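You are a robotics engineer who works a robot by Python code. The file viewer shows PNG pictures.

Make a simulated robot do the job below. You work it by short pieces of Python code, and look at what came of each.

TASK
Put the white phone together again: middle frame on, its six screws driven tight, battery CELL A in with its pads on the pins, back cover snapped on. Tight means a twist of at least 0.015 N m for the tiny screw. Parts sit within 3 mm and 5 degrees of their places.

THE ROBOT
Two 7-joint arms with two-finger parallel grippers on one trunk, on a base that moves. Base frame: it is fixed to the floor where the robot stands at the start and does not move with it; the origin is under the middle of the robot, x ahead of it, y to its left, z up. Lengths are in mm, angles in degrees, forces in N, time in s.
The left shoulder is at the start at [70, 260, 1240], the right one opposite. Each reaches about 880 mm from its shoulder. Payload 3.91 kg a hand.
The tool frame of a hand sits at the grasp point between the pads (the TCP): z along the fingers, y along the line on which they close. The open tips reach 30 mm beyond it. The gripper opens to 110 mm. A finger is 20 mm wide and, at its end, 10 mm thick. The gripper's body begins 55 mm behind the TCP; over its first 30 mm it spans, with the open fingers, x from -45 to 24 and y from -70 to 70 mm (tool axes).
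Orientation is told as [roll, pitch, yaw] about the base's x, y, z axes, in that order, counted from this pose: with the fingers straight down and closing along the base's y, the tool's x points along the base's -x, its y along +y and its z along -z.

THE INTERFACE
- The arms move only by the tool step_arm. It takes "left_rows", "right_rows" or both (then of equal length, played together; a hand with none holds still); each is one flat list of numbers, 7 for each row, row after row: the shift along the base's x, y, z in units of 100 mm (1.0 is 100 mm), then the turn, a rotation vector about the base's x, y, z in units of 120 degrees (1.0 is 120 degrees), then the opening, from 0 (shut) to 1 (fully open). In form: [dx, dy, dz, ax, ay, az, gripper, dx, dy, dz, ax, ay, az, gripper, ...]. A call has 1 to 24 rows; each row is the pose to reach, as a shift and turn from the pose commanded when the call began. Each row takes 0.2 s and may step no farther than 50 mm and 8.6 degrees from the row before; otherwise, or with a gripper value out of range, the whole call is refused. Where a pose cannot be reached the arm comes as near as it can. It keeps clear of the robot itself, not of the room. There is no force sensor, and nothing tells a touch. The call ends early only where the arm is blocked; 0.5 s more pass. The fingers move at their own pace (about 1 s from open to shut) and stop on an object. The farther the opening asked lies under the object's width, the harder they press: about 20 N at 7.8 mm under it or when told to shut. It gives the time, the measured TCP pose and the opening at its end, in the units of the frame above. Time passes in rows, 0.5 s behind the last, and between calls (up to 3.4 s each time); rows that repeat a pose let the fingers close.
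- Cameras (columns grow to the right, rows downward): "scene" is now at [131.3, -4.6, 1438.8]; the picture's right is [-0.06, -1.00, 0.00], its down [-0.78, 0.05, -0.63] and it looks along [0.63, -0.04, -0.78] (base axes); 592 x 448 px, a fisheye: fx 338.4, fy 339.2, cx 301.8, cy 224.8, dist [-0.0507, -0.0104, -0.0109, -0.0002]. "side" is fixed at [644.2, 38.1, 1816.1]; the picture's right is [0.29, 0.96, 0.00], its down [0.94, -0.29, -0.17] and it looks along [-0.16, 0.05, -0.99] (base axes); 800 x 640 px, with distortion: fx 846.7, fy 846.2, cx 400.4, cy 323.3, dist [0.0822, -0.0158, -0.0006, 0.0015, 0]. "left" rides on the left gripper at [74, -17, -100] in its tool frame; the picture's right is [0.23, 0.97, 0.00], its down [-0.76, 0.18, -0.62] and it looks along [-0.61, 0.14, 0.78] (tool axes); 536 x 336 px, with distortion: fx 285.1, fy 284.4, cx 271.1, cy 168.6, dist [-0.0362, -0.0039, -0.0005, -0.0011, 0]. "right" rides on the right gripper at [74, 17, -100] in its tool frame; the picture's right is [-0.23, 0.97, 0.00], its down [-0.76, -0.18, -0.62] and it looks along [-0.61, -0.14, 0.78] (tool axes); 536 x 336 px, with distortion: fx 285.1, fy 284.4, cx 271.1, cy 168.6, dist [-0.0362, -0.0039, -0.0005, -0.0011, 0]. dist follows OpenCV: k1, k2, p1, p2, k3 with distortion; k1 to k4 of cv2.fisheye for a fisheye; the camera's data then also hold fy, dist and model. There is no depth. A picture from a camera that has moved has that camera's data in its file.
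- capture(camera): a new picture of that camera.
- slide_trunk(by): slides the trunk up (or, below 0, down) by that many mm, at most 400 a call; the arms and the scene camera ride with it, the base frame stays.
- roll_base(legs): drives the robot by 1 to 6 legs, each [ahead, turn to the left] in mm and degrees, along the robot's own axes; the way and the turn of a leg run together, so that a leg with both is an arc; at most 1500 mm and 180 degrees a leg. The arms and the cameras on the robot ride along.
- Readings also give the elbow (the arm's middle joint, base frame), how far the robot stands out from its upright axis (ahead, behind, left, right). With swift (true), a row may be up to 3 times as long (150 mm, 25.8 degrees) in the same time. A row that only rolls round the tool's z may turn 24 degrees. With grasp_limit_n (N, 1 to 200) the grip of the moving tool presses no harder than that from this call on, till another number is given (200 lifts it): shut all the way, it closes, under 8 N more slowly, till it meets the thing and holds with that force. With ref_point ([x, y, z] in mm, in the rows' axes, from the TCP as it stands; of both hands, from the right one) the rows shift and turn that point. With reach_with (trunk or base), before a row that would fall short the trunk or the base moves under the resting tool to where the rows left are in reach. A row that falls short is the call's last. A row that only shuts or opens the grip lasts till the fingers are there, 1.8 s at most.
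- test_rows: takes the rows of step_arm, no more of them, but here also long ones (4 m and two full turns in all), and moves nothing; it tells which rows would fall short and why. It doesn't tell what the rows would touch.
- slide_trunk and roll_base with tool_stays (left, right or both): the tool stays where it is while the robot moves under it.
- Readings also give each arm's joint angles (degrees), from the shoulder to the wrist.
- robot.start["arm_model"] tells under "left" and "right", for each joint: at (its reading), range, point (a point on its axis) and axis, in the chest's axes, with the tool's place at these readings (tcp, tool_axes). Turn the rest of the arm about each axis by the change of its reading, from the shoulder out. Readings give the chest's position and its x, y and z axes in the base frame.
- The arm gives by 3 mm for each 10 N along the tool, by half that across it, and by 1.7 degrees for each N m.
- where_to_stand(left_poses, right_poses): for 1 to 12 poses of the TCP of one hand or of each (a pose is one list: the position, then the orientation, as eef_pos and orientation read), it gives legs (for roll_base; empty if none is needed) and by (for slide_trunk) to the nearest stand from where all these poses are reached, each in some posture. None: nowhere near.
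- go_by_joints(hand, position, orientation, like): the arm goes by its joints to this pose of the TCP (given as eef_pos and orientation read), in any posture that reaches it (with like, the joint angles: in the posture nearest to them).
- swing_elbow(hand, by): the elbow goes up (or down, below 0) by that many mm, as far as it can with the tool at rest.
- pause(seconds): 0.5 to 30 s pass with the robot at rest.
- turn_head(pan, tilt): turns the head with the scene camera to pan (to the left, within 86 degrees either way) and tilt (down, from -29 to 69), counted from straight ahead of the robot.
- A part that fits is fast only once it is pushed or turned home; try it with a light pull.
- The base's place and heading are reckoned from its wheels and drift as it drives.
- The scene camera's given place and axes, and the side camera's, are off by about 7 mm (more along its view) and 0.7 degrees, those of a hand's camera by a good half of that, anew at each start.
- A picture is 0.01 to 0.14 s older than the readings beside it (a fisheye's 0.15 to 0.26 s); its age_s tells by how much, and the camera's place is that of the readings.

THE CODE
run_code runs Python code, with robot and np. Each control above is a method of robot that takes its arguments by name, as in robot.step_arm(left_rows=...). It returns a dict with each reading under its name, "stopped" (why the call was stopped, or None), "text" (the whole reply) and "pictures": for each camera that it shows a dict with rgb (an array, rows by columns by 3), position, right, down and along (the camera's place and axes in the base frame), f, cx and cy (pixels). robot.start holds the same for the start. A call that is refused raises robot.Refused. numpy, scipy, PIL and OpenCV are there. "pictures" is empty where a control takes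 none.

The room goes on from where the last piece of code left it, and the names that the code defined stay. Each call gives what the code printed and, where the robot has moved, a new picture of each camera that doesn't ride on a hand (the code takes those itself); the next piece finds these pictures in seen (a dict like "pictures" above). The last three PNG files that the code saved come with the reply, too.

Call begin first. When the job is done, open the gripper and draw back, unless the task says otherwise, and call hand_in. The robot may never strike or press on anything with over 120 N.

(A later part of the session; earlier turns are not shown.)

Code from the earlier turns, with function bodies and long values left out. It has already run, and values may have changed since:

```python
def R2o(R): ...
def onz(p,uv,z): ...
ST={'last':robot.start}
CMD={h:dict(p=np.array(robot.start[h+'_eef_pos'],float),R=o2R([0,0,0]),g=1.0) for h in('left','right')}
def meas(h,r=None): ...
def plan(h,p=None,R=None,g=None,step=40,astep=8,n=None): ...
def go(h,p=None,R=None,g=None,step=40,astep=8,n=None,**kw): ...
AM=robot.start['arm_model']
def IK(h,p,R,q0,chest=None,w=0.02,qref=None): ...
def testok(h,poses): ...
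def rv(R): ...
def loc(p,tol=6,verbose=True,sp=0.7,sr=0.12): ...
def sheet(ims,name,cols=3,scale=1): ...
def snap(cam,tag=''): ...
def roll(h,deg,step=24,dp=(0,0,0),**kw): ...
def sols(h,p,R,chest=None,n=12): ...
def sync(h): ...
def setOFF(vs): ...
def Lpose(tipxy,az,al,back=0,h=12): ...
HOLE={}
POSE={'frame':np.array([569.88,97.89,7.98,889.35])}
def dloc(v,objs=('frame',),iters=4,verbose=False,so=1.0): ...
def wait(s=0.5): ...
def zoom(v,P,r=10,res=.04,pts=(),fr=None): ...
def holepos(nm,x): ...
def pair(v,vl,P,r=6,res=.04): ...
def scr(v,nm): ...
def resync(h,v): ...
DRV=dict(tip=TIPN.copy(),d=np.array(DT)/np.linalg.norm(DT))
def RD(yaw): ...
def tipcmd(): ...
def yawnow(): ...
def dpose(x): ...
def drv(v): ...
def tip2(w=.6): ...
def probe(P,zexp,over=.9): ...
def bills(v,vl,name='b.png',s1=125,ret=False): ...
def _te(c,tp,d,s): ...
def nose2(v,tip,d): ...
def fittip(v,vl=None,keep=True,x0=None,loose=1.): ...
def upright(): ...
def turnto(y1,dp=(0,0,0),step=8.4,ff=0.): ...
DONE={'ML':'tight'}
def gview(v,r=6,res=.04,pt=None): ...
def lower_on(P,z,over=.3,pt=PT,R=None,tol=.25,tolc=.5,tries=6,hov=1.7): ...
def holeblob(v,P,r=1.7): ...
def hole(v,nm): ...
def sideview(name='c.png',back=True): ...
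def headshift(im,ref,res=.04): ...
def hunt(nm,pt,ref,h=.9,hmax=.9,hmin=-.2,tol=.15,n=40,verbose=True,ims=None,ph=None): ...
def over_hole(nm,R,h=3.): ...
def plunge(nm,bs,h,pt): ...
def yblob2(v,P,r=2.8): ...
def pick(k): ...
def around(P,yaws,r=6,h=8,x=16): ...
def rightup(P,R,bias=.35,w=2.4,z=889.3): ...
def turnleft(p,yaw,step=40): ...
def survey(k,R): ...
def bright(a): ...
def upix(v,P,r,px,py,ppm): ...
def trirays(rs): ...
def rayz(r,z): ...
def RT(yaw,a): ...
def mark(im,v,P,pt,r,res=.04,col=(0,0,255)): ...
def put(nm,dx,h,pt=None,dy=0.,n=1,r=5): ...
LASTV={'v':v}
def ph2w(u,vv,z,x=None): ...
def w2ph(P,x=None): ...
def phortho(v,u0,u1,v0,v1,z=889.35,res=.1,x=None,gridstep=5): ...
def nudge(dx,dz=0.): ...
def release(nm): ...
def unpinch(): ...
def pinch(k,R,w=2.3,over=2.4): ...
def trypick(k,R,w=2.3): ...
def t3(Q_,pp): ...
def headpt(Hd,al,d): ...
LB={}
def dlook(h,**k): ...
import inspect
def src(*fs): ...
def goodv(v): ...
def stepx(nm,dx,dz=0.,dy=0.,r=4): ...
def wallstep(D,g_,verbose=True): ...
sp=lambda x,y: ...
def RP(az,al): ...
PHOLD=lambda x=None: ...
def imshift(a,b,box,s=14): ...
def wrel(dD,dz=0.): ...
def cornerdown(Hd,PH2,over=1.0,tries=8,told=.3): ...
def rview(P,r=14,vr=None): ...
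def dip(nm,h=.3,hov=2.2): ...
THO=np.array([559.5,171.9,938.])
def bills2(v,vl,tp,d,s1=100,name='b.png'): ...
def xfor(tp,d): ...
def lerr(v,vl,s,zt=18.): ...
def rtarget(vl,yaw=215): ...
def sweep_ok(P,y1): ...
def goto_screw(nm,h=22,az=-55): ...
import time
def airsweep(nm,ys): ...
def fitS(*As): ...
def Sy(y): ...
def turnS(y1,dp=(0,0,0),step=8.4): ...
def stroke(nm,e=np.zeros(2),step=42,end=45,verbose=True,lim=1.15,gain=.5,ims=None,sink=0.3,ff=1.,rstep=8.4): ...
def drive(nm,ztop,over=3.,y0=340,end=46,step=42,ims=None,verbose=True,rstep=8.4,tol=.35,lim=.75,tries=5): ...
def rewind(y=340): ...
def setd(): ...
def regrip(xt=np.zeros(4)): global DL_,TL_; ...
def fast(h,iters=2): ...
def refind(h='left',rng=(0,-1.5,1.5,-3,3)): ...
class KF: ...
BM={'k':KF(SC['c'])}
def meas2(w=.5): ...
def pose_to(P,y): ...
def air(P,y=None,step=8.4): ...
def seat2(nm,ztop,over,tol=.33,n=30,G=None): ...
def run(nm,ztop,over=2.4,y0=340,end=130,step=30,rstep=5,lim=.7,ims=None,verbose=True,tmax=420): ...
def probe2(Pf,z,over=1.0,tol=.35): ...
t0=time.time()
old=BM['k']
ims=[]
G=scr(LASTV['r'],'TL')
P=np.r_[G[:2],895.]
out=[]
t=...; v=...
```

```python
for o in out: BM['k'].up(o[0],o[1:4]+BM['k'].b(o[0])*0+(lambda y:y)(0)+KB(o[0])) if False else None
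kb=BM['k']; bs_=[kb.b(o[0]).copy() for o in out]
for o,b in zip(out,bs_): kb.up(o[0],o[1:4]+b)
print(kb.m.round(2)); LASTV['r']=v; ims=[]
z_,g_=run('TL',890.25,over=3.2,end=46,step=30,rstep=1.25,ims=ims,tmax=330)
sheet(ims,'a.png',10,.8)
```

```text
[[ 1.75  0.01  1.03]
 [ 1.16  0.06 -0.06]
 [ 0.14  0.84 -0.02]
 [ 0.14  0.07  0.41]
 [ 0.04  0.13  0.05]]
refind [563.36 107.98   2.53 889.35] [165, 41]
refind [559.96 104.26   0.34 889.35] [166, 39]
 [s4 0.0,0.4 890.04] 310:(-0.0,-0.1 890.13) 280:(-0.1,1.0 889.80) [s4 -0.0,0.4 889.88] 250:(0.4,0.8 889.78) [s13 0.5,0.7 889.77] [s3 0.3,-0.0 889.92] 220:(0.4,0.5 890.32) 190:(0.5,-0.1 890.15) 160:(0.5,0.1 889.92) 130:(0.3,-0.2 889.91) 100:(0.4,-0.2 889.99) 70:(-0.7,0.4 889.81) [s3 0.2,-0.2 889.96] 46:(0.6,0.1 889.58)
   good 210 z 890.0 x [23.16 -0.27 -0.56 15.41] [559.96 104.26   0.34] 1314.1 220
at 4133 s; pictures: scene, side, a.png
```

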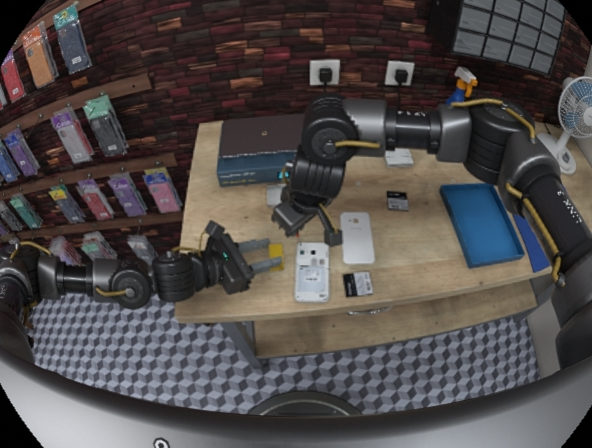

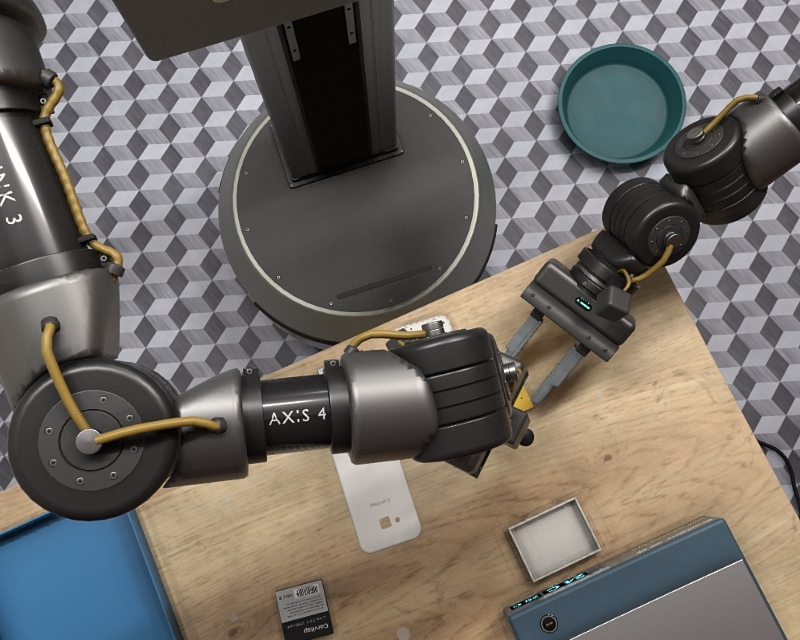

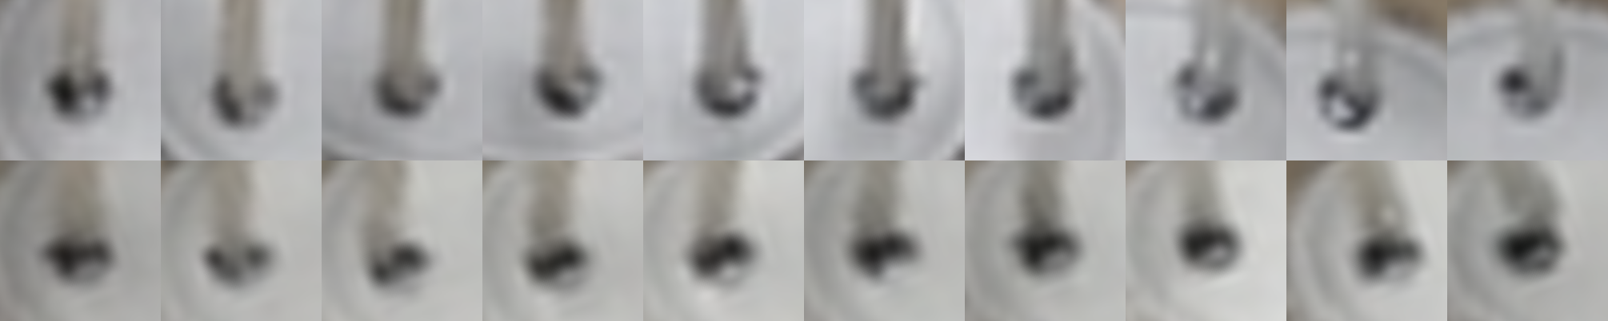

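```python
go('right',CMD['right']['p']+[0,0,14],step=4); v,vl,t=meas2(); fittip(v,vl,loose=4); fittip(v,vl,loose=4); print(DRV['x'],v['dres'],dpose(DRV['x']),POSE['frame'])
bills2(v,vl,*dpose(DRV['x']))
s=inspect.getsource(regrip).replace('def regrip(xt=np.zeros(4)):','def regrip(xt=np.zeros(4),yw=215):').replace('turnS(215)','turnS(yw)').replace('RD(215)','RD(yw)').replace("YAW['y']=215","YAW['y']=yw")
exec(s); RGSRC=s
setd(); 
for yw in (35,): print(testok('right',plan('right',THO-RD(yw)@DRV['tip'],RD(yw)))[:200])
```

```text
[23.44 -0.18 -0.67 15.6 ] [ 1.85 -0.36  0.02 -1.32  0.16 -0.04] (array([25.98, -0.33, 63.41]), array([-0.52,  0.  , -0.86])) [559.92 104.19   0.32 889.35]
every row is in reach
at 4135 s; pictures: scene, side, b.png
```

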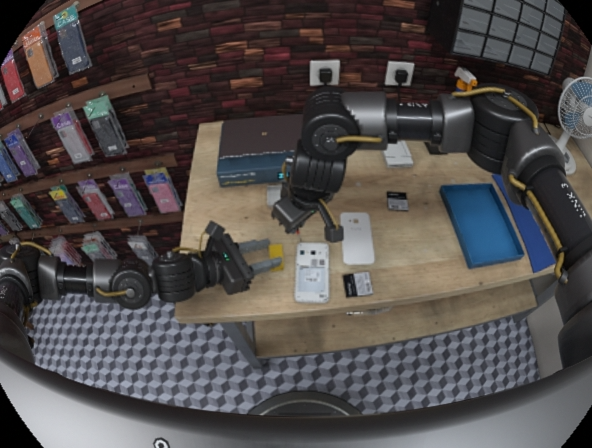

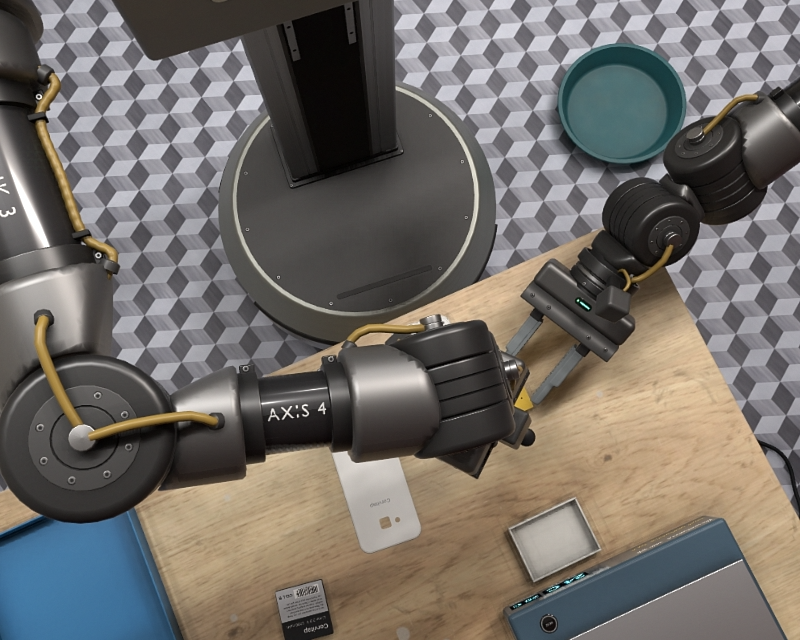

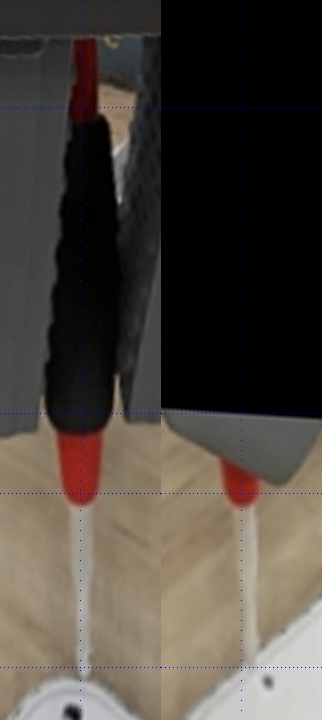

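```python
t0=time.time(); regrip([5.4,0,3.4,-1.],35); print(time.time()-t0)
```

```text
before [23.6  -0.12 -0.81 15.52]
left err [-0.69  0.27  0.08] [ 1. -0.  0.]
[-12.94  -0.45  18.86] [1.   0.02 0.  ]
right err [ 0.46  0.18 -0.31] [ 0.1  -0.16 -0.06]
after [ 4.1   0.01  1.65 -1.98] [ 2.15 -0.49  0.15 -0.23  1.28 -1.05]
54.32578468322754
at 4165 s; pictures: scene, side, b.png
```

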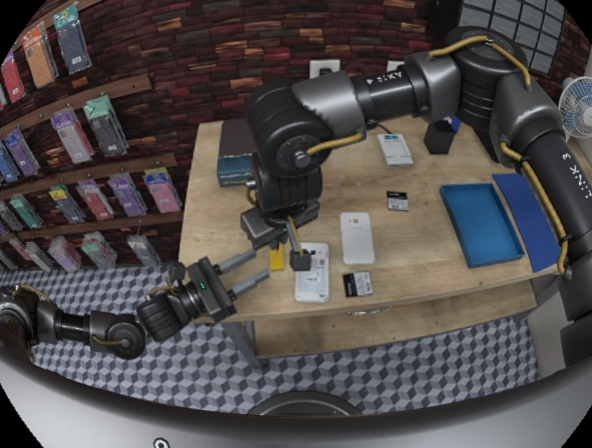

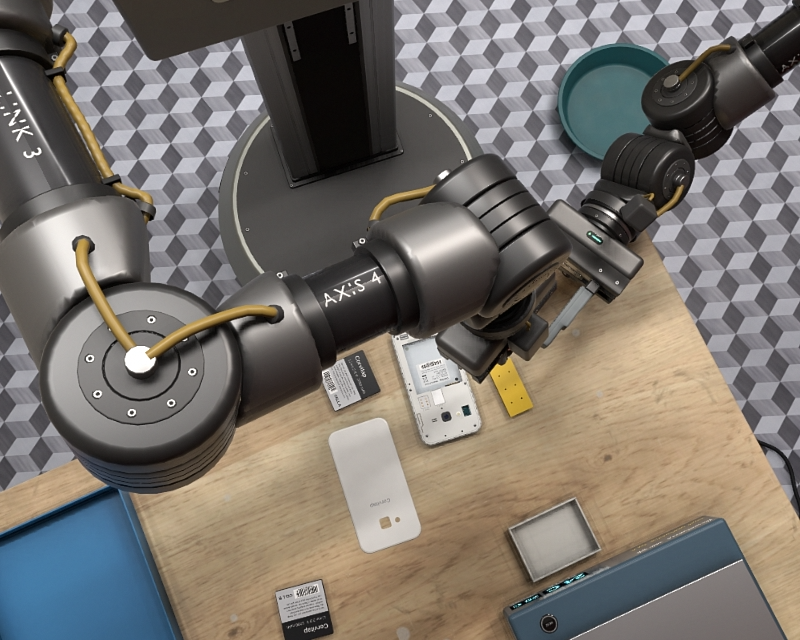

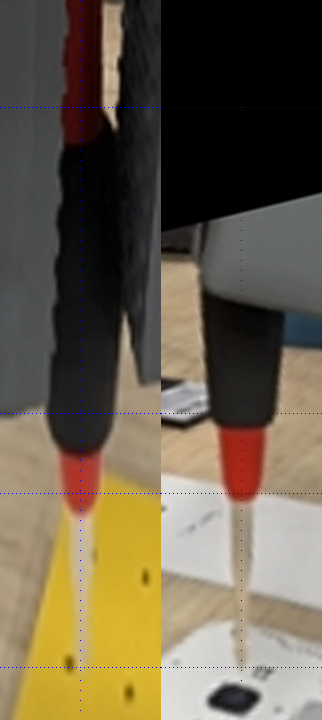

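```python
HOLE['bay']=(3.,-1.); v,vl,t=goto_screw('bay'); LASTV['r']=v; old=BM['k']; BM['k']=KF(old.m); BM['k'].up(yawnow(),t-tipcmd())
P=ph2w(3,-1,894); air(P); v,vl,t=meas2(); BM['k'].up(yawnow(),t-tipcmd()); P=ph2w(3,-1,887.7); air(P); v,vl,t=meas2(); print(w2ph(t))
for i in range(4):
    P=P+[4.5,0,0]; air(P); POSE['frame'][0]+=(0 if i==0 else 2.8 if i==1 else 4.5); v,vl,t=meas2(); print(w2ph(t),POSE['frame'],DRV['x'])
air(P+[-3,0,0]); air(P+[-3,0,10]); del HOLE['bay']
```

```text
bay [ 2.67 -0.94 10.46] [252, 21] [128, 37] [560.04 104.71   0.4  889.35] [559.99 104.19   0.38 889.35] [-0.16  0.2  -0.57]
[  2.21   0.36 887.37]
[  7.38   0.64 886.1 ] [559.98 104.19   0.37 889.35] [ 3.84 -0.09  1.43 -2.2 ]
[  9.59   0.79 886.82] [562.15 104.22   0.36 889.35] [ 4.19 -0.06  1.52 -2.1 ]
refind [565.23 104.34   0.33 889.35] [124, 35]
[  9.84   0.78 886.52] [565.23 104.34   0.33 889.35] [ 4.4   0.05  1.66 -2.05]
[  9.37   1.19 886.22] [569.94 104.57   0.34 889.35] [ 4.12 -0.    1.64 -1.99]
at 4178 s; pictures: scene, side
```

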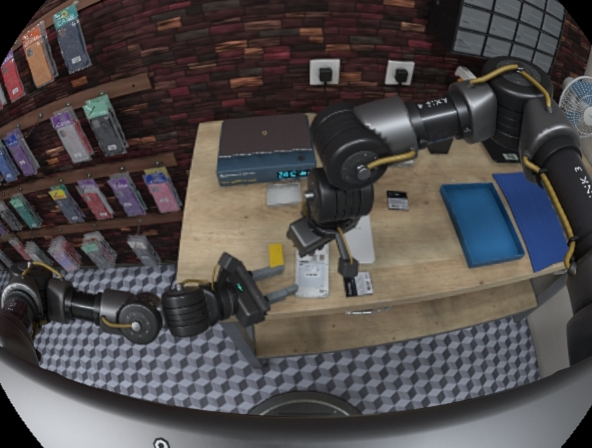

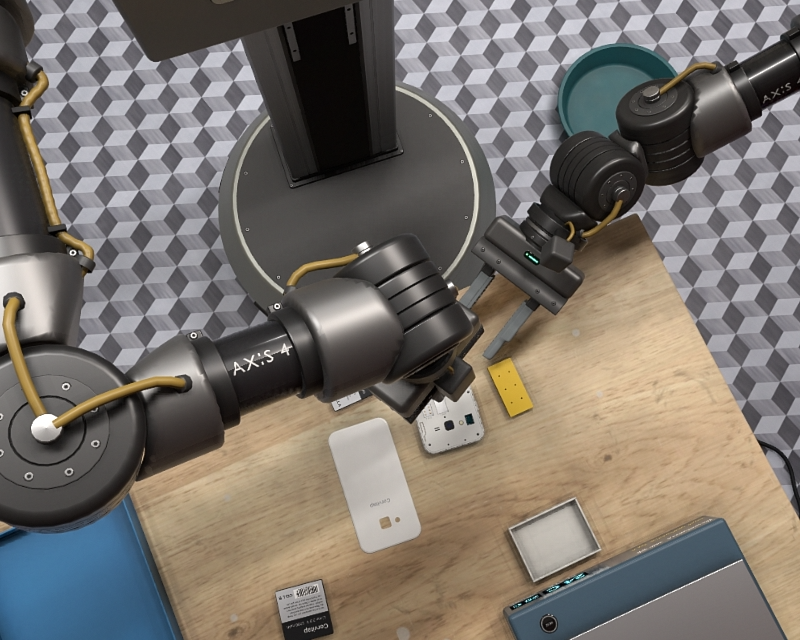

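```python
def meas2(w=.5):
    wait(w); v=fast('right'); vl=fast('left')
    if vl['cnt'][1]<22: vl=refind(); v=fast('right')
    POSE['frame']=vl['obj']['frame'].copy(); fittip(v,vl,loose=2); return v,vl,drv(v)[0]
DL=[]
def run(nm,ztop,over=2.4,y0=340,end=46,step=42,rstep=1.75,lim=.8,ims=None,verbose=True,tmax=300,xmax=8.5):
    k=BM['k'];t0=time.time();G=scr(LASTV['r'],nm);good=0;zs=[];xs=DRV['x'].copy();f0=POSE['frame'].copy();ok=True
    if yawnow()<y0-1 and (yawnow()<end+50 or RW.get('force')):
        air(np.r_[G[:2],ztop+3.5]); setd(); air(np.r_[G[:2],ztop+3.5])
        for y in np.linspace(yawnow(),y0,4)[1:]:
            air(np.r_[G[:2],ztop+3.5],y); v,vl,t=meas2(); k.up(y,t-tipcmd()); LASTV['r']=v
    seated=False; line=''
    while yawnow()>end+5 and time.time()-t0<tmax:
        if not seated:
            v,vl,t,n=seat2(nm,ztop,over); e=(t-scr(v,nm))[:2]; seated=np.hypot(*e)<.6; line+=' [s%d %.1f,%.1f %.2f]'%(n,*e,t[2])
            if not seated: continue
        setd(); y=max(end,yawnow()-step); G=scr(v,nm); air(np.r_[G[:2]-.4*e,ztop-over],y,step=rstep); v,vl,t=meas2(); LASTV['r']=v; e=(t-scr(v,nm))[:2]
        k.up(y,t-tipcmd(),sd=1.3,axes=(1,1,0),cov=False)
        DL.append((nm,y,*e,t[2],*DRV['x'],vl['obj']['frame'][2],ST['last']['chest position'][2])); line+=' %d:(%.1f,%.1f %.2f)'%(y,*e,t[2])
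        if ims is not None: ims.append(np.vstack(pair(v,vl,scr(v,nm)+[0,0,1],4,.04)))
        if np.hypot(*e)>lim: seated=False
        else: good+=step; zs.append(t[2])
        if abs(DRV['x'][0]-DRV['x'][2]-2.2)>4.5 or DRV['x'][3]>xmax or np.linalg.norm((POSE['frame']-f0)[:3])>3: ok=False; line+=' HOLD/PHONE'; break
    if not ok: air(np.r_[scr(v,nm)[:2],ztop+3.5])
    if verbose: print(line); print('   good',good,'z',np.round(np.mean(zs),2) if zs else None,'x',DRV['x'],POSE['frame'][:3],ST['last']['chest position'][2],round(time.time()-t0))
    return (np.mean(zs) if zs else ztop),good,ok
RW={}
def start(nm,**k):
    v,vl,t=goto_screw(nm,**k); LASTV['r']=v; BM['k']=KF(BM['k'].m); BM['k'].up(yawnow(),t-tipcmd()); return v,vl,t
start('TL'); ims=[]; z_=890.0
for i in range(2):
    z_,g_,ok=run('TL',z_-.05,ims=ims)
    if not ok: break
sheet(ims,'a.png',7,.9)
```

```text
TL [-2.58  2.85  5.72] [190, 20] [173, 39] [569.95 104.95   0.41 889.35] [569.82 104.56   0.34 889.35] [-0.17  0.48 -0.67]
 [s12 0.4,0.0 890.49] 298:(0.0,0.1 890.21) 256:(-0.2,-0.6 889.99) 214:(-0.2,-1.1 889.91) [s10 0.3,-0.2 890.16] 172:(0.4,-0.5 889.92) 130:(-0.2,-0.7 889.99) 88:(0.6,-0.3 889.99) 46:(0.3,-0.4 890.03)
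   good 252 z 890.02 x [ 6.64  0.21  1.53 -1.32] [570.05 105.25   0.12] 1306.8 128
 [s6 0.1,0.1 890.27] 298:(-0.2,0.3 890.18) 256:(0.4,2.7 889.65) HOLD/PHONE
   good 42 z 890.18 x [ 9.34  0.1   1.3  -0.57] [570.01 105.37   0.07] 1307.9 63
at 4287 s; pictures: scene, side, a.png
```

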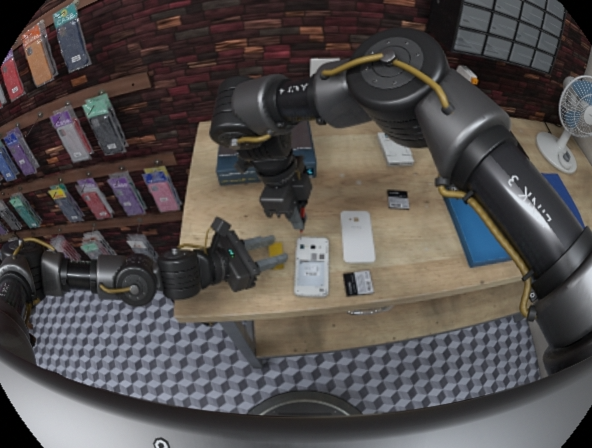

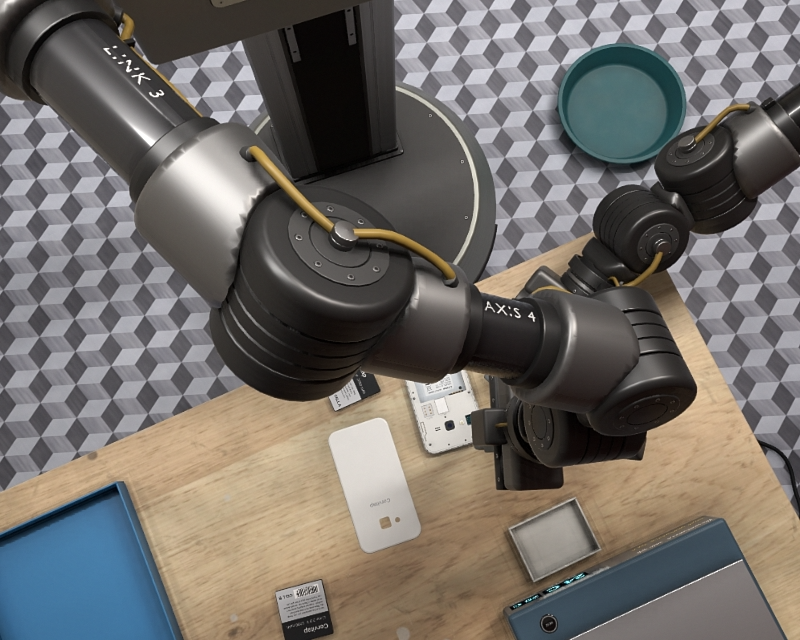

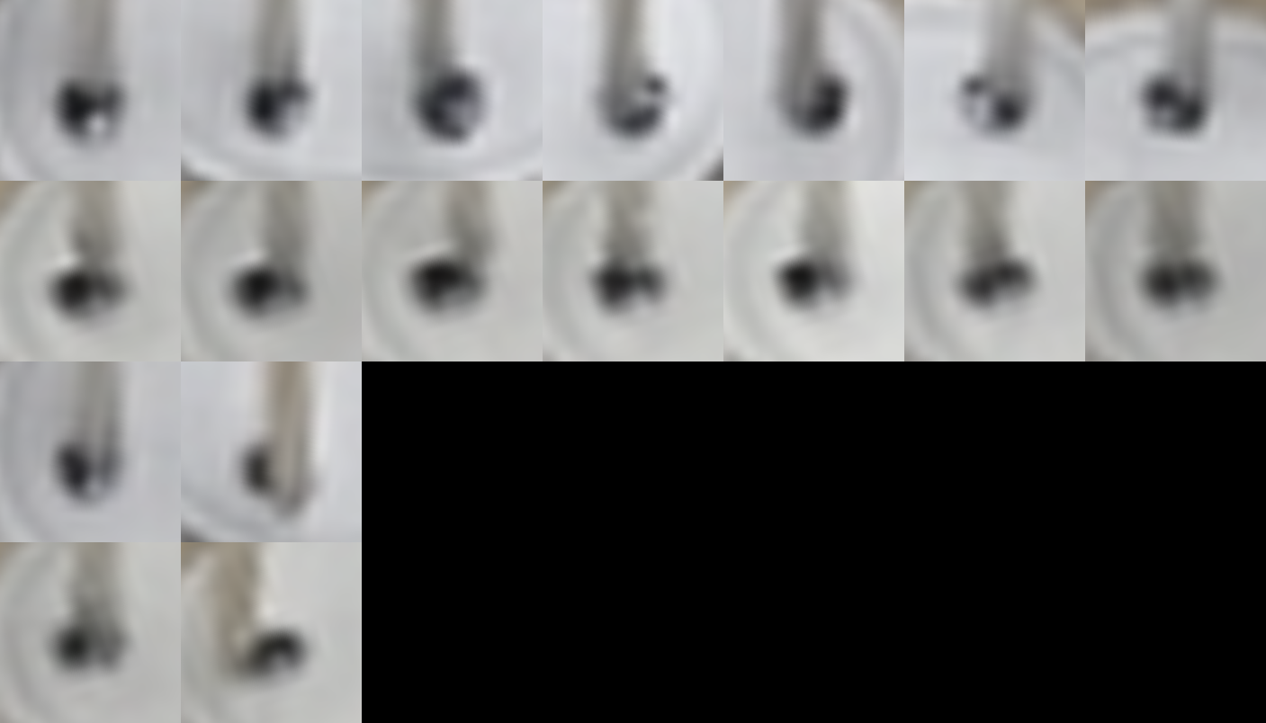

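```python
def slant(): d=dpose(DRV['x'])[1]; return np.degrees(np.arctan2(-d[0],-d[2]))
SL={'s0':13.,'b':1.5}
def setd(bias=True):
    s=slant(); b=np.radians(s+(np.clip(SL['b']+1.0*(s-SL['s0']),-3,4.5) if bias else 0)); DRV['d']=np.array([-np.sin(b),0,-np.cos(b)])
exec(RGSRC.replace('setd()','setd(False)'))
RUNSRC=inspect.getsource(run).replace("abs(DRV['x'][0]-DRV['x'][2]-2.2)>4.5","not 9.5<slant()<21").replace("line+=' %d:(%.1f,%.1f %.2f)'%(y,*e,t[2])","line+=' %d:(%.1f,%.1f %.2f|%.0f)'%(y,*e,t[2],slant())").replace("seated=False; line=''","seated=False; line=''; setd()")
exec(RUNSRC); print(slant()); ims=[]; z_=890.1
for i in range(3):
    z_,g_,ok=run('TL',z_-.05,ims=ims)
    if not ok: break
sheet(ims,'a.png',7,.8)
```

```text
17.940015692549206
NOTE None ['right hand out of reach, approached as far as the arm can: row 1 (row 1: joint 2, 5 at its end (1 is at the shoulder); short by 8.0 mm and 5.0 degrees)']
Traceback (most recent call last):
  File "code265", line 9, in <module>
    z_,g_,ok=run('TL',z_-.05,ims=ims)
             ~~~^^^^^^^^^^^^^^^^^^^^^
  File "code254", line 22, in seat2
    air(np.r_[G[:2],ztop+(1.45 if i%2==0 else .45)]); v,vl,t=meas2(); G=scr(v,nm); e=(t-G)[:2]
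    ~~~^^^^^^^^^^^^^^^^^^^^^^^^^^^^^^^^^^^^^^^^^^^^^
  File "code254", line 18, in air
    ok=play('right',[pose_to(P0+(P-P0)*(i+1)/n,y0+(y-y0)*(i+1)/n) for i in range(n)]); assert ok; YAW['y']=y
                                                                                              ^^
AssertionError
at 4288 s; pictures: scene, side
```

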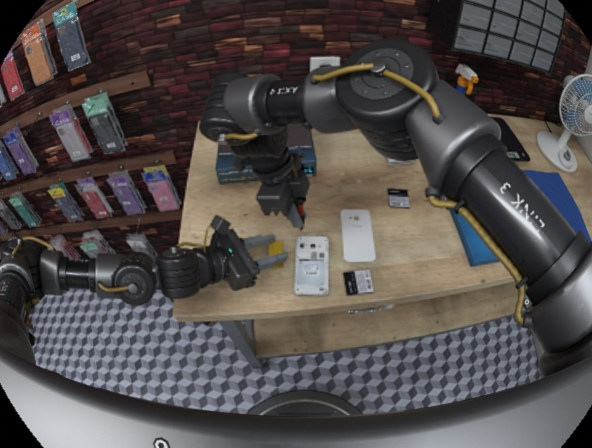

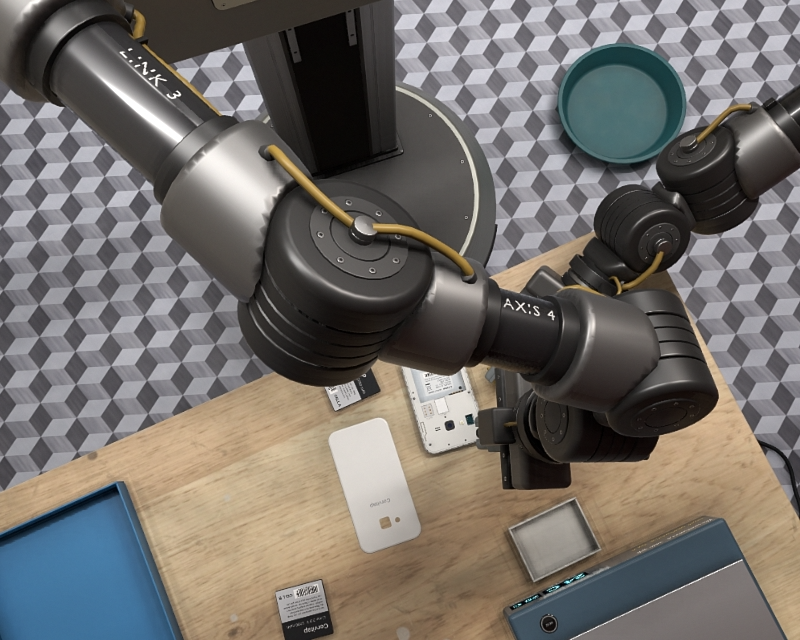

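```python
go('right',CMD['right']['p']+[0,-12,22],step=6); wait(.6); v=dlook('right'); resync('right',v); print(v['p'],R2o(v['R']),R2o(CMD['right']['R']),ST['last']['right_joint angles'])
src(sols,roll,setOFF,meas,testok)
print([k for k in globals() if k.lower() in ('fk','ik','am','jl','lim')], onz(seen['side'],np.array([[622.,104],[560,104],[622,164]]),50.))
```

```text
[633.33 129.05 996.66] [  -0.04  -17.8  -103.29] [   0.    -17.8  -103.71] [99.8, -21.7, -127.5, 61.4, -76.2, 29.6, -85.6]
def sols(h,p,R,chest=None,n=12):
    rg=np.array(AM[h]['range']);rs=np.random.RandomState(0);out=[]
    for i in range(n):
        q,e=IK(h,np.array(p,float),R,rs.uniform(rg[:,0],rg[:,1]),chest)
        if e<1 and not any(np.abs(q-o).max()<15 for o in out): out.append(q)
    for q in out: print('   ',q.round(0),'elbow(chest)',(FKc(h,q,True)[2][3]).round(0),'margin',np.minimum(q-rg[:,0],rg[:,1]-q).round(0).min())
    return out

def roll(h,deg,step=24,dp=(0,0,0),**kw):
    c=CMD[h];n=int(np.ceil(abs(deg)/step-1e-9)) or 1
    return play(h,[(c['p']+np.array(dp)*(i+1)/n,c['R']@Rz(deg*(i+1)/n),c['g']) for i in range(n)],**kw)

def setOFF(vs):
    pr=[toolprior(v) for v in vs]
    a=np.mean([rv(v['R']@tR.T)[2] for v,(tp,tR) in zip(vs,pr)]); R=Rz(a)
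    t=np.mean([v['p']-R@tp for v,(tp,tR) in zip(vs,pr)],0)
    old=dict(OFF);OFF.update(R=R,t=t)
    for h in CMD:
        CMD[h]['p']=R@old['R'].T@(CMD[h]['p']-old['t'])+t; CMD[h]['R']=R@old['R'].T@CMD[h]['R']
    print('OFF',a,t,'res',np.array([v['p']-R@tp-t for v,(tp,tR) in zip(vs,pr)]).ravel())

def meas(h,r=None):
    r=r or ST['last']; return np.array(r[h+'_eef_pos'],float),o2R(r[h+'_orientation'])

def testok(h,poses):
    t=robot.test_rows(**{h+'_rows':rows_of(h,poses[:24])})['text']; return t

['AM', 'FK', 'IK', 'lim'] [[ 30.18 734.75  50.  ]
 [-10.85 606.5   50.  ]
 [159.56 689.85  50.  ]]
at 4290 s; pictures: scene, side
```

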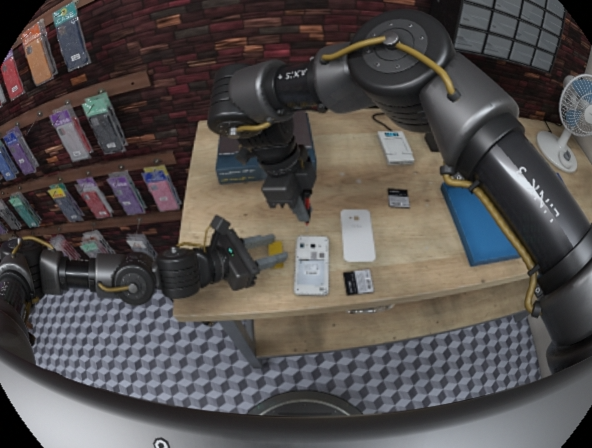

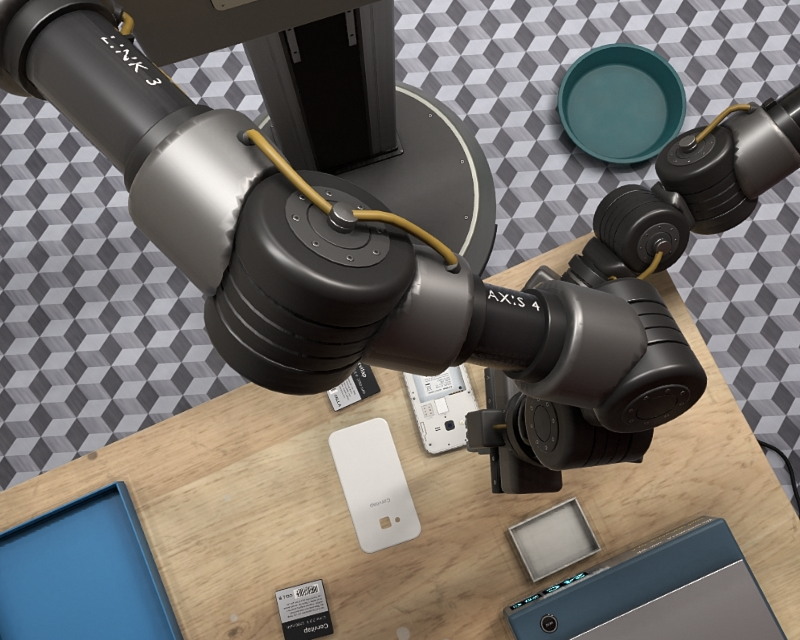

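```python
qr=np.array(ST['last']['right_joint angles']); ql=np.array(ST['last']['left_joint angles']); b=np.radians(15); dsave=DRV['d'].copy(); DRV['d']=np.array([-np.sin(b),0,-np.cos(b)])
def marg(h,q): rg=np.array(AM[h]['range']); return np.minimum(q-rg[:,0],rg[:,1]-q)
t0=time.time()
for hd,cz in [(2,1305),(20,1305),(30,1305),(30,1350),(40,1330)]:
    ch=[113.4,99.9,cz,hd]; print('heading',hd,cz)
    for nm in ('TL','BL','BR'):
        H=holepos(nm,POSE['frame']); Q=[]; q=qr.copy(); q[6]=-100
        for y in (330+hd,280+hd,230+hd,180+hd,130+hd,60+hd):
            R=RD(y); q,e=IK('right',H-R@DRV['tip'],R,q,ch); Q.append(np.r_[q,e])
        Q=np.array(Q); P,R=Lpose(H,-55,25,55,22); q2,e2=IK('left',P,R,ql,ch)
        print('  ',nm,'min marg',np.array([marg('right',q[:7]) for q in Q]).min(0).round(0),'span',np.ptp(Q[:,:7],axis=0).round(0),'err',Q[:,7].max().round(1),'left',marg('left',q2).round(0),round(e2,1))
DRV['d']=dsave; print(time.time()-t0)
```

```text
heading 2 1305
   TL min marg [69.  1. 12. 51. 16. 76. 32.] span [ 14.  29.  34.  34.  10.  49. 254.] err 0.0 left [100.  66.  73.  32.  77.  97.  40.] 0.0
   BL min marg [67.  2. 25. 27. 17. 93. 32.] span [ 14.  25.  17.  26.  10.  42. 255.] err 0.0 left [87. 71. 69. 16. 77. 89. 25.] 0.0
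   BR min marg [67. 10. 24. 21. 17. 94. 35.] span [ 14.  26.  16.  24.   9.  39. 252.] err 0.0 left [88. 63. 67. 18. 75. 82. 23.] 0.0
heading 20 1305
   TL min marg [67. 26. 18. 33. 18. 91. 31.] span [ 16.  29.  27.  23.   7.  36. 247.] err 0.0 left [113.  47.  64.  47.  68. 104.  43.] 0.0
   BL min marg [66. 18. 21. 12. 18. 91. 38.] span [ 12.  28.  15.  21.   8.  36. 246.] err 0.0 left [106.  56.  57.  27.  78.  93.  36.] 0.0
   BR min marg [66. 24. 17.  6. 18. 89. 43.] span [ 11.  31.  17.  19.   7.  35. 239.] err 0.0 left [105.  49.  56.  29.  80.  87.  35.] 0.0
heading 30 1305
   TL min marg [66. 38. 16. 21. 18. 96. 29.] span [ 18.  31.  29.  23.   5.  38. 243.] err 0.0 left [118.  35.  58.  56.  66. 110.  44.] 0.0
   BL min marg [66. 24. 15.  4. 19. 88. 44.] span [ 11.  33.  18.  18.   6.  35. 237.] err 0.0 left [104.  47.  66.  34.  63.  97.  36.] 0.0
   BR min marg [61. 22.  0.  0. 19. 82. 56.] span [ 16.  44.  33.  15.  33.  37. 228.] err 10.6 left [104.  40.  62.  36.  66.  91.  35.] 0.0
heading 30 1350
   TL min marg [73. 38. 16. 25. 18. 91. 25.] span [ 21.  31.  33.  23.   6.  39. 241.] err 0.0 left [116.  34.  55.  64.  70. 115.  41.] 0.0
   BL min marg [73. 25. 13.  9. 17. 83. 51.] span [ 14.  34.  21.  18.   8.  35. 232.] err 0.0 left [104.  46.  60.  41.  70. 102.  32.] 0.0
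   BR min marg [74. 28.  7.  3. 18. 77. 59.] span [ 15.  40.  27.  18.   9.  38. 222.] err 0.0 left [102.  39.  57.  43.  72.  97.  31.] 0.0
heading 40 1330
   TL min marg [69. 51. 13. 13. 17. 85. 22.] span [ 23.  33.  36.  22.   4.  40. 238.] err 0.0 left [116.  23.  52.  71.  66. 110.  42.] 0.0
   BL min marg [68. 25.  0.  0. 18. 76. 57.] span [ 13.  45.  33.  16.  10.  39. 225.] err 8.7 left [109.  37.  58.  45.  63. 105.  35.] 0.0
   BR min marg [69. 30.  0.  0. 20. 73. 52.] span [ 13.  47.  31.   9.  30.  38. 217.] err 36.9 left [107.  31.  55.  47.  65. 100.  34.] 0.0
28.50666046142578
at 4290 s; pictures: none, as the robot has not moved
```

```python
go('left',CMD['left']['p']+[0,0,25]); go('right',CMD['right']['p']+[0,0,15])
r=robot.roll_base(legs=[[0,14]],tool_stays='both'); ST['last']=r; print(r['stopped'],r['robot x, y, heading']); wait(1)
LB.clear(); vs=[loc(snap(h),tol=25,sp=15,sr=2) for h in ('left','right')]
vs=[dloc(q) for q in vs]; print([q['cnt'] for q in vs]); setOFF(vs)
gl,gr=CMD['left']['g'],CMD['right']['g']; sync('left'); sync('right'); print(CMD['left'],CMD['right'],ST['last']['right_joint angles'],ST['last']['right_width'])
```

```text
None [110.3, 101.4, 15.8]
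loc 760 p [582.66 190.16 941.6 ] o [  0.25  65.16 125.28] n 271 / 368 sd [0.08 0.05 0.1 ] vs read [ 2.28 -1.59  2.66]
loc 761 p [ 633.35  122.27 1011.89] o [  -0.04  -17.69 -103.9 ] n 229 / 329 sd [0.14 0.08 0.1 ] vs read [ 1.54 -0.39  1.22]
[[209, 34], [137, 41]]
OFF 0.07245595906170127 [ 1.77 -2.24 -1.32] res [ 1.59 -0.64 -0.68 -1.59  0.64  0.68]
{'p': array([581.83, 190.29, 940.18]), 'R': array([[ 0.24, -0.82,  0.52],
       [-0.34, -0.57, -0.74],
       [ 0.91,  0.  , -0.42]]), 'g': 0.36363636363636365} {'p': array([ 633.82,  120.36, 1010.78]), 'R': array([[ 0.23,  0.97, -0.07],
       [ 0.92, -0.24, -0.29],
       [-0.3 , -0.  , -0.95]]), 'g': 0.0} [103.0, 0.6, -121.9, 86.4, -76.0, 21.9, -69.6] 10.9
at 4295 s; pictures: scene, side
```

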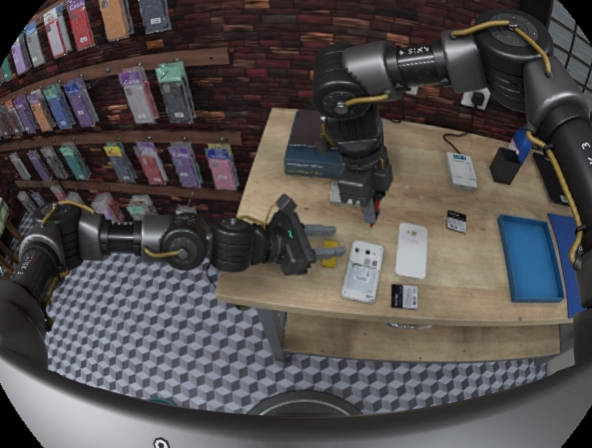

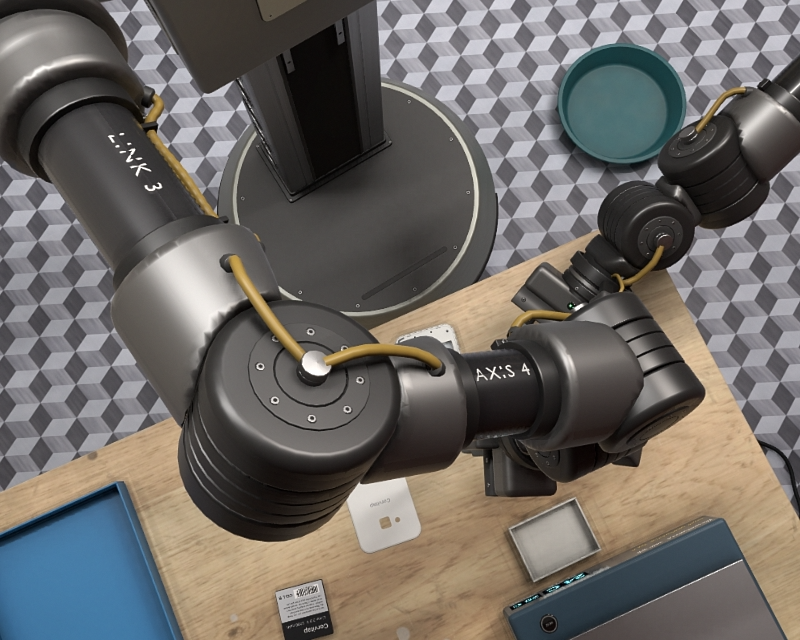

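```python
RUNSRC=RUNSRC.replace('y0=340,end=46','y0=350,end=56'); exec(RUNSRC)
setd(); start('TL'); ims=[]; z_=890.1
for i in range(3):
    z_,g_,ok=run('TL',z_-.05,ims=ims)
    if not ok: break
sheet(ims,'a.png',7,.8); print(ST['last']['right_width'])
```

```text
TL [-1.15  2.69  8.91] [168, 26] [171, 38] [570.07 105.17   0.05 889.35] [570.03 105.36  -0.06 889.35] [-0.3   0.14 -0.06]
refind [569.6  105.06  -0.14 889.35] [172, 39]
 [s6 0.2,-0.2 889.87] 214:(0.5,-0.8 889.96|17) [s15 -0.2,0.2 889.90] 172:(-0.4,0.4 889.86|17) 130:(-0.5,0.5 889.81|16) 88:(-0.0,0.8 889.88|14) 56:(0.6,0.2 889.73|12)
   good 168 z 889.82 x [ 3.36  0.43  2.1  -0.89] [568.05 105.01  -0.11] 1308.9 120
 [s4 0.1,-0.1 889.91] 308:(0.1,0.4 889.83|12) 266:(0.0,1.1 889.89|12) [s8 -0.1,0.2 889.45] 224:(-0.1,0.9 889.64|12) [s11 0.4,0.4 889.68] 182:(-0.3,0.2 889.71|12) 140:(-0.3,-0.3 889.79|11) 98:(1.1,-1.0 889.84|11) [s2 0.1,0.2 889.77] 56:(0.1,0.3 889.78|12)
   good 168 z 889.78 x [ 3.05  0.11  2.28 -0.67] [567.82 105.68  -0.57] 1302.7 182
 [s7 0.4,1.2 890.46] [s6 0.5,-0.3 889.46] 308:(0.3,-0.5 889.56|12) 266:(-0.7,0.3 889.49|12) 224:(-0.6,0.1 889.58|12) 182:(-0.6,-0.6 889.71|12) [s15 -0.3,0.4 889.72] 140:(0.4,0.7 889.70|12) 98:(0.6,0.9 889.73|12) [s15 0.1,0.0 889.76] 56:(-0.1,0.3 889.78|11)
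   good 210 z 889.62 x [ 2.87  0.32  2.34 -0.72] [567.84 106.46  -1.49] 1303.9 241
11.1
at 4526 s; pictures: scene, side, a.png
```

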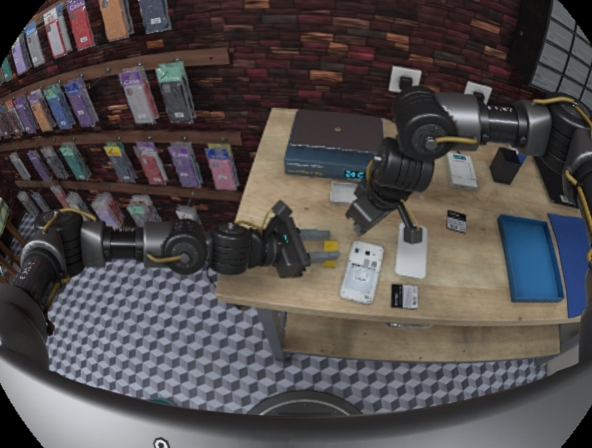

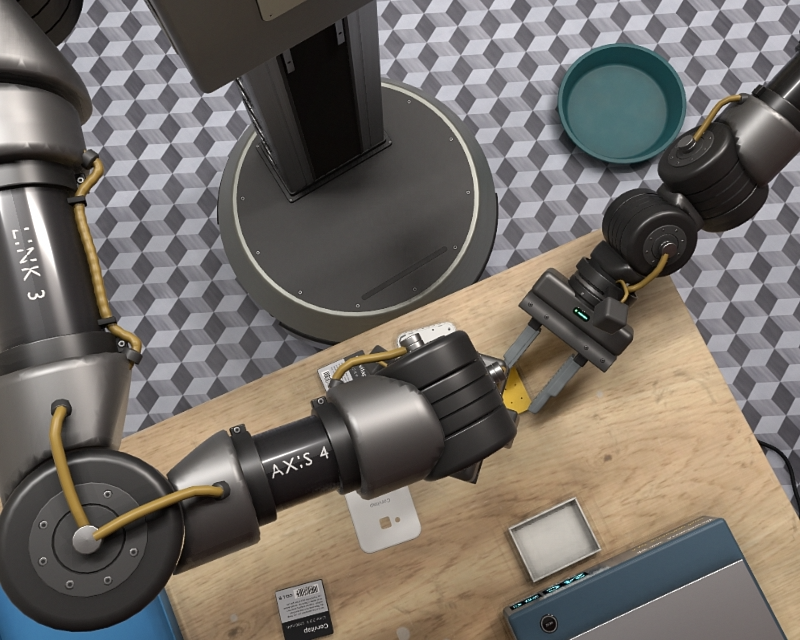

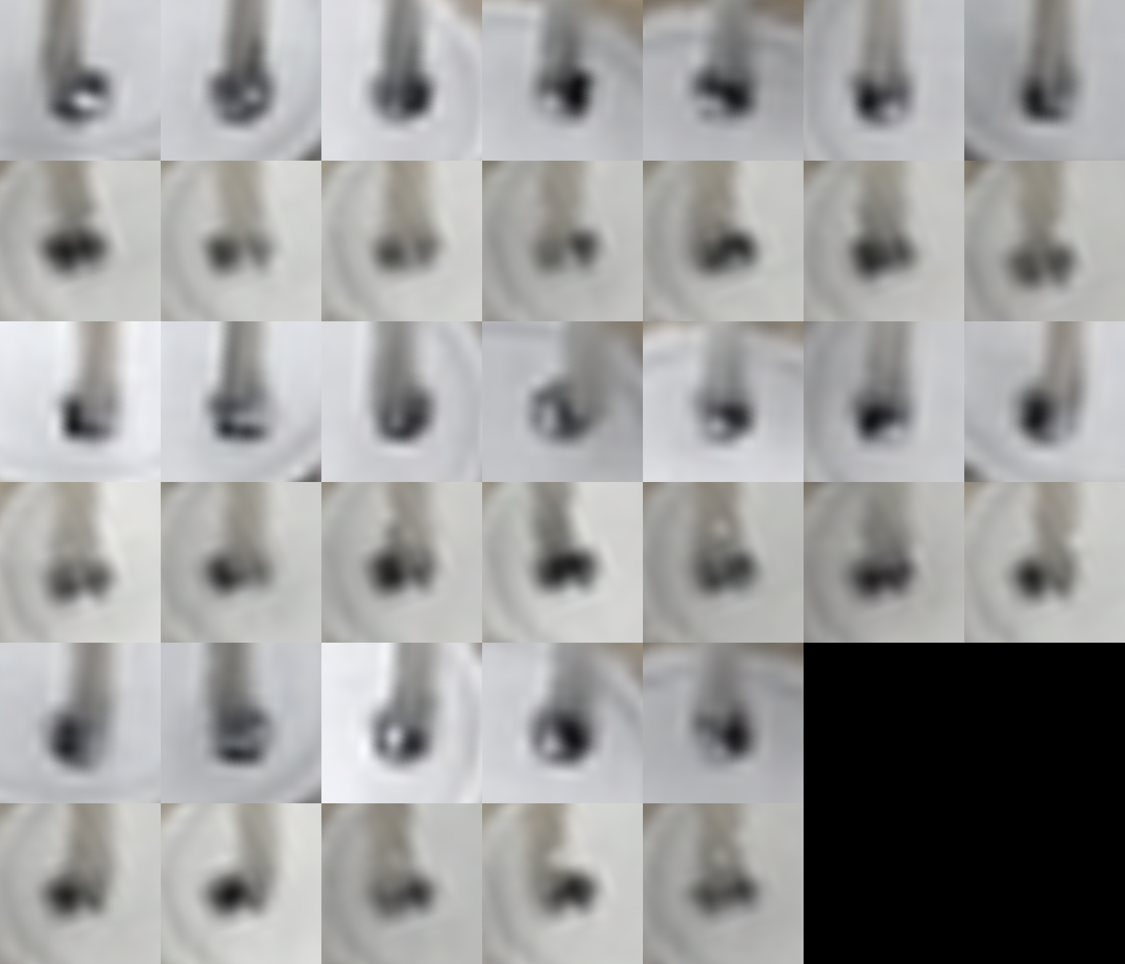

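```python
DONE['TL']='seated'
def meas1():
    wait(.5); v=fast('right'); fittip(v); return v,drv(v)[0]
def seat2(nm,ztop,over,tol=.35,n=25,G=None):
    k=BM['k']; G=scr(LASTV['r'],nm) if G is None else G
    for i in range(n):
        air(np.r_[G[:2],ztop+(1.5 if i%2==0 else .5)])
        if i%4==0: v,vl,t=meas2()
        else: v,t=meas1()
        G=scr(v,nm); e=(t-G)[:2]
        k.up(yawnow(),t-tipcmd(),axes=(1,1,1 if t[2]>ztop+.3 else 0))
        if np.hypot(*e)<tol*(1+i/14) and ztop-.35<t[2]<ztop+1.8: break
    air(np.r_[G[:2]-.3*e,ztop-over]); v,vl,t=meas2(); LASTV['r']=v
    return v,vl,t,i+1
RUNSRC=RUNSRC.replace('seated=np.hypot(*e)<.6','seated=np.hypot(*e)<.7').replace('lim=.8','lim=.85'); exec(RUNSRC)
ZS={}
def runs(nm,tmax=600,**k):
    t0=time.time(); ims=[]
    while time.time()-t0<tmax:
        z_,g_,ok=run(nm,ZS[nm],ims=ims,**k); ZS[nm]=z_-.15 if g_>80 else ZS[nm]-.03
        if not ok or z_<889.8: break
    sheet(ims[-14:],'a.png',7,.8); print(ST['last']['right_width'],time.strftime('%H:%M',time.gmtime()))
air(np.r_[scr(LASTV['r'],'TL')[:2],896]); v,vl,t=start('TR',h=25)
sheet([bright(zoom(q,scr(q,'TR')+[0,0,1],5,.03,[scr(q,'TR')+[0,0,1.2]])[0]) for q in (v,vl)],'b.png',2,1.3)
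ZS['TR']=891.2; runs('TR',300)
```

```text
TR [-0.3   1.32  8.44] [166, 31] [169, 26] [567.81 106.93  -1.4  889.35] [567.91 106.65  -1.56 889.35] [ 0.   -0.09 -0.1 ]
 [s1 0.5,0.3 891.25] 308:(0.3,0.4 890.99|12) 266:(0.0,-0.6 890.92|12) 224:(0.4,-0.2 891.03|12) 182:(0.9,0.2 891.40|13) [s3 -0.2,0.1 891.05] 140:(-0.4,0.1 891.06|12) 98:(0.5,-0.0 891.01|12) 56:(1.1,-0.5 891.02|13)
   good 210 z 891.0 x [ 4.27  0.75  2.11 -0.86] [567.8  107.49  -1.61] 1313.9 101
 [s12 0.7,-0.3 890.86] [s15 -0.2,0.2 890.91] 308:(0.1,0.2 890.74|12) 266:(0.1,-0.2 890.62|12) 224:(0.9,0.4 890.79|13) [s1 -0.0,0.9 890.82] [s4 -0.3,0.2 890.88] 182:(-0.1,0.3 890.84|13) 140:(-0.5,0.4 890.88|12) 98:(-0.3,0.9 890.79|12) [s15 -0.2,-0.1 890.79] 56:(0.1,-0.2 890.75|12)
   good 210 z 890.76 x [ 3.83  0.62  2.25 -0.89] [567.93 108.    -1.83] 1332.1 211
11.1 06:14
at 4691 s; pictures: scene, side, b.png, a.png
```

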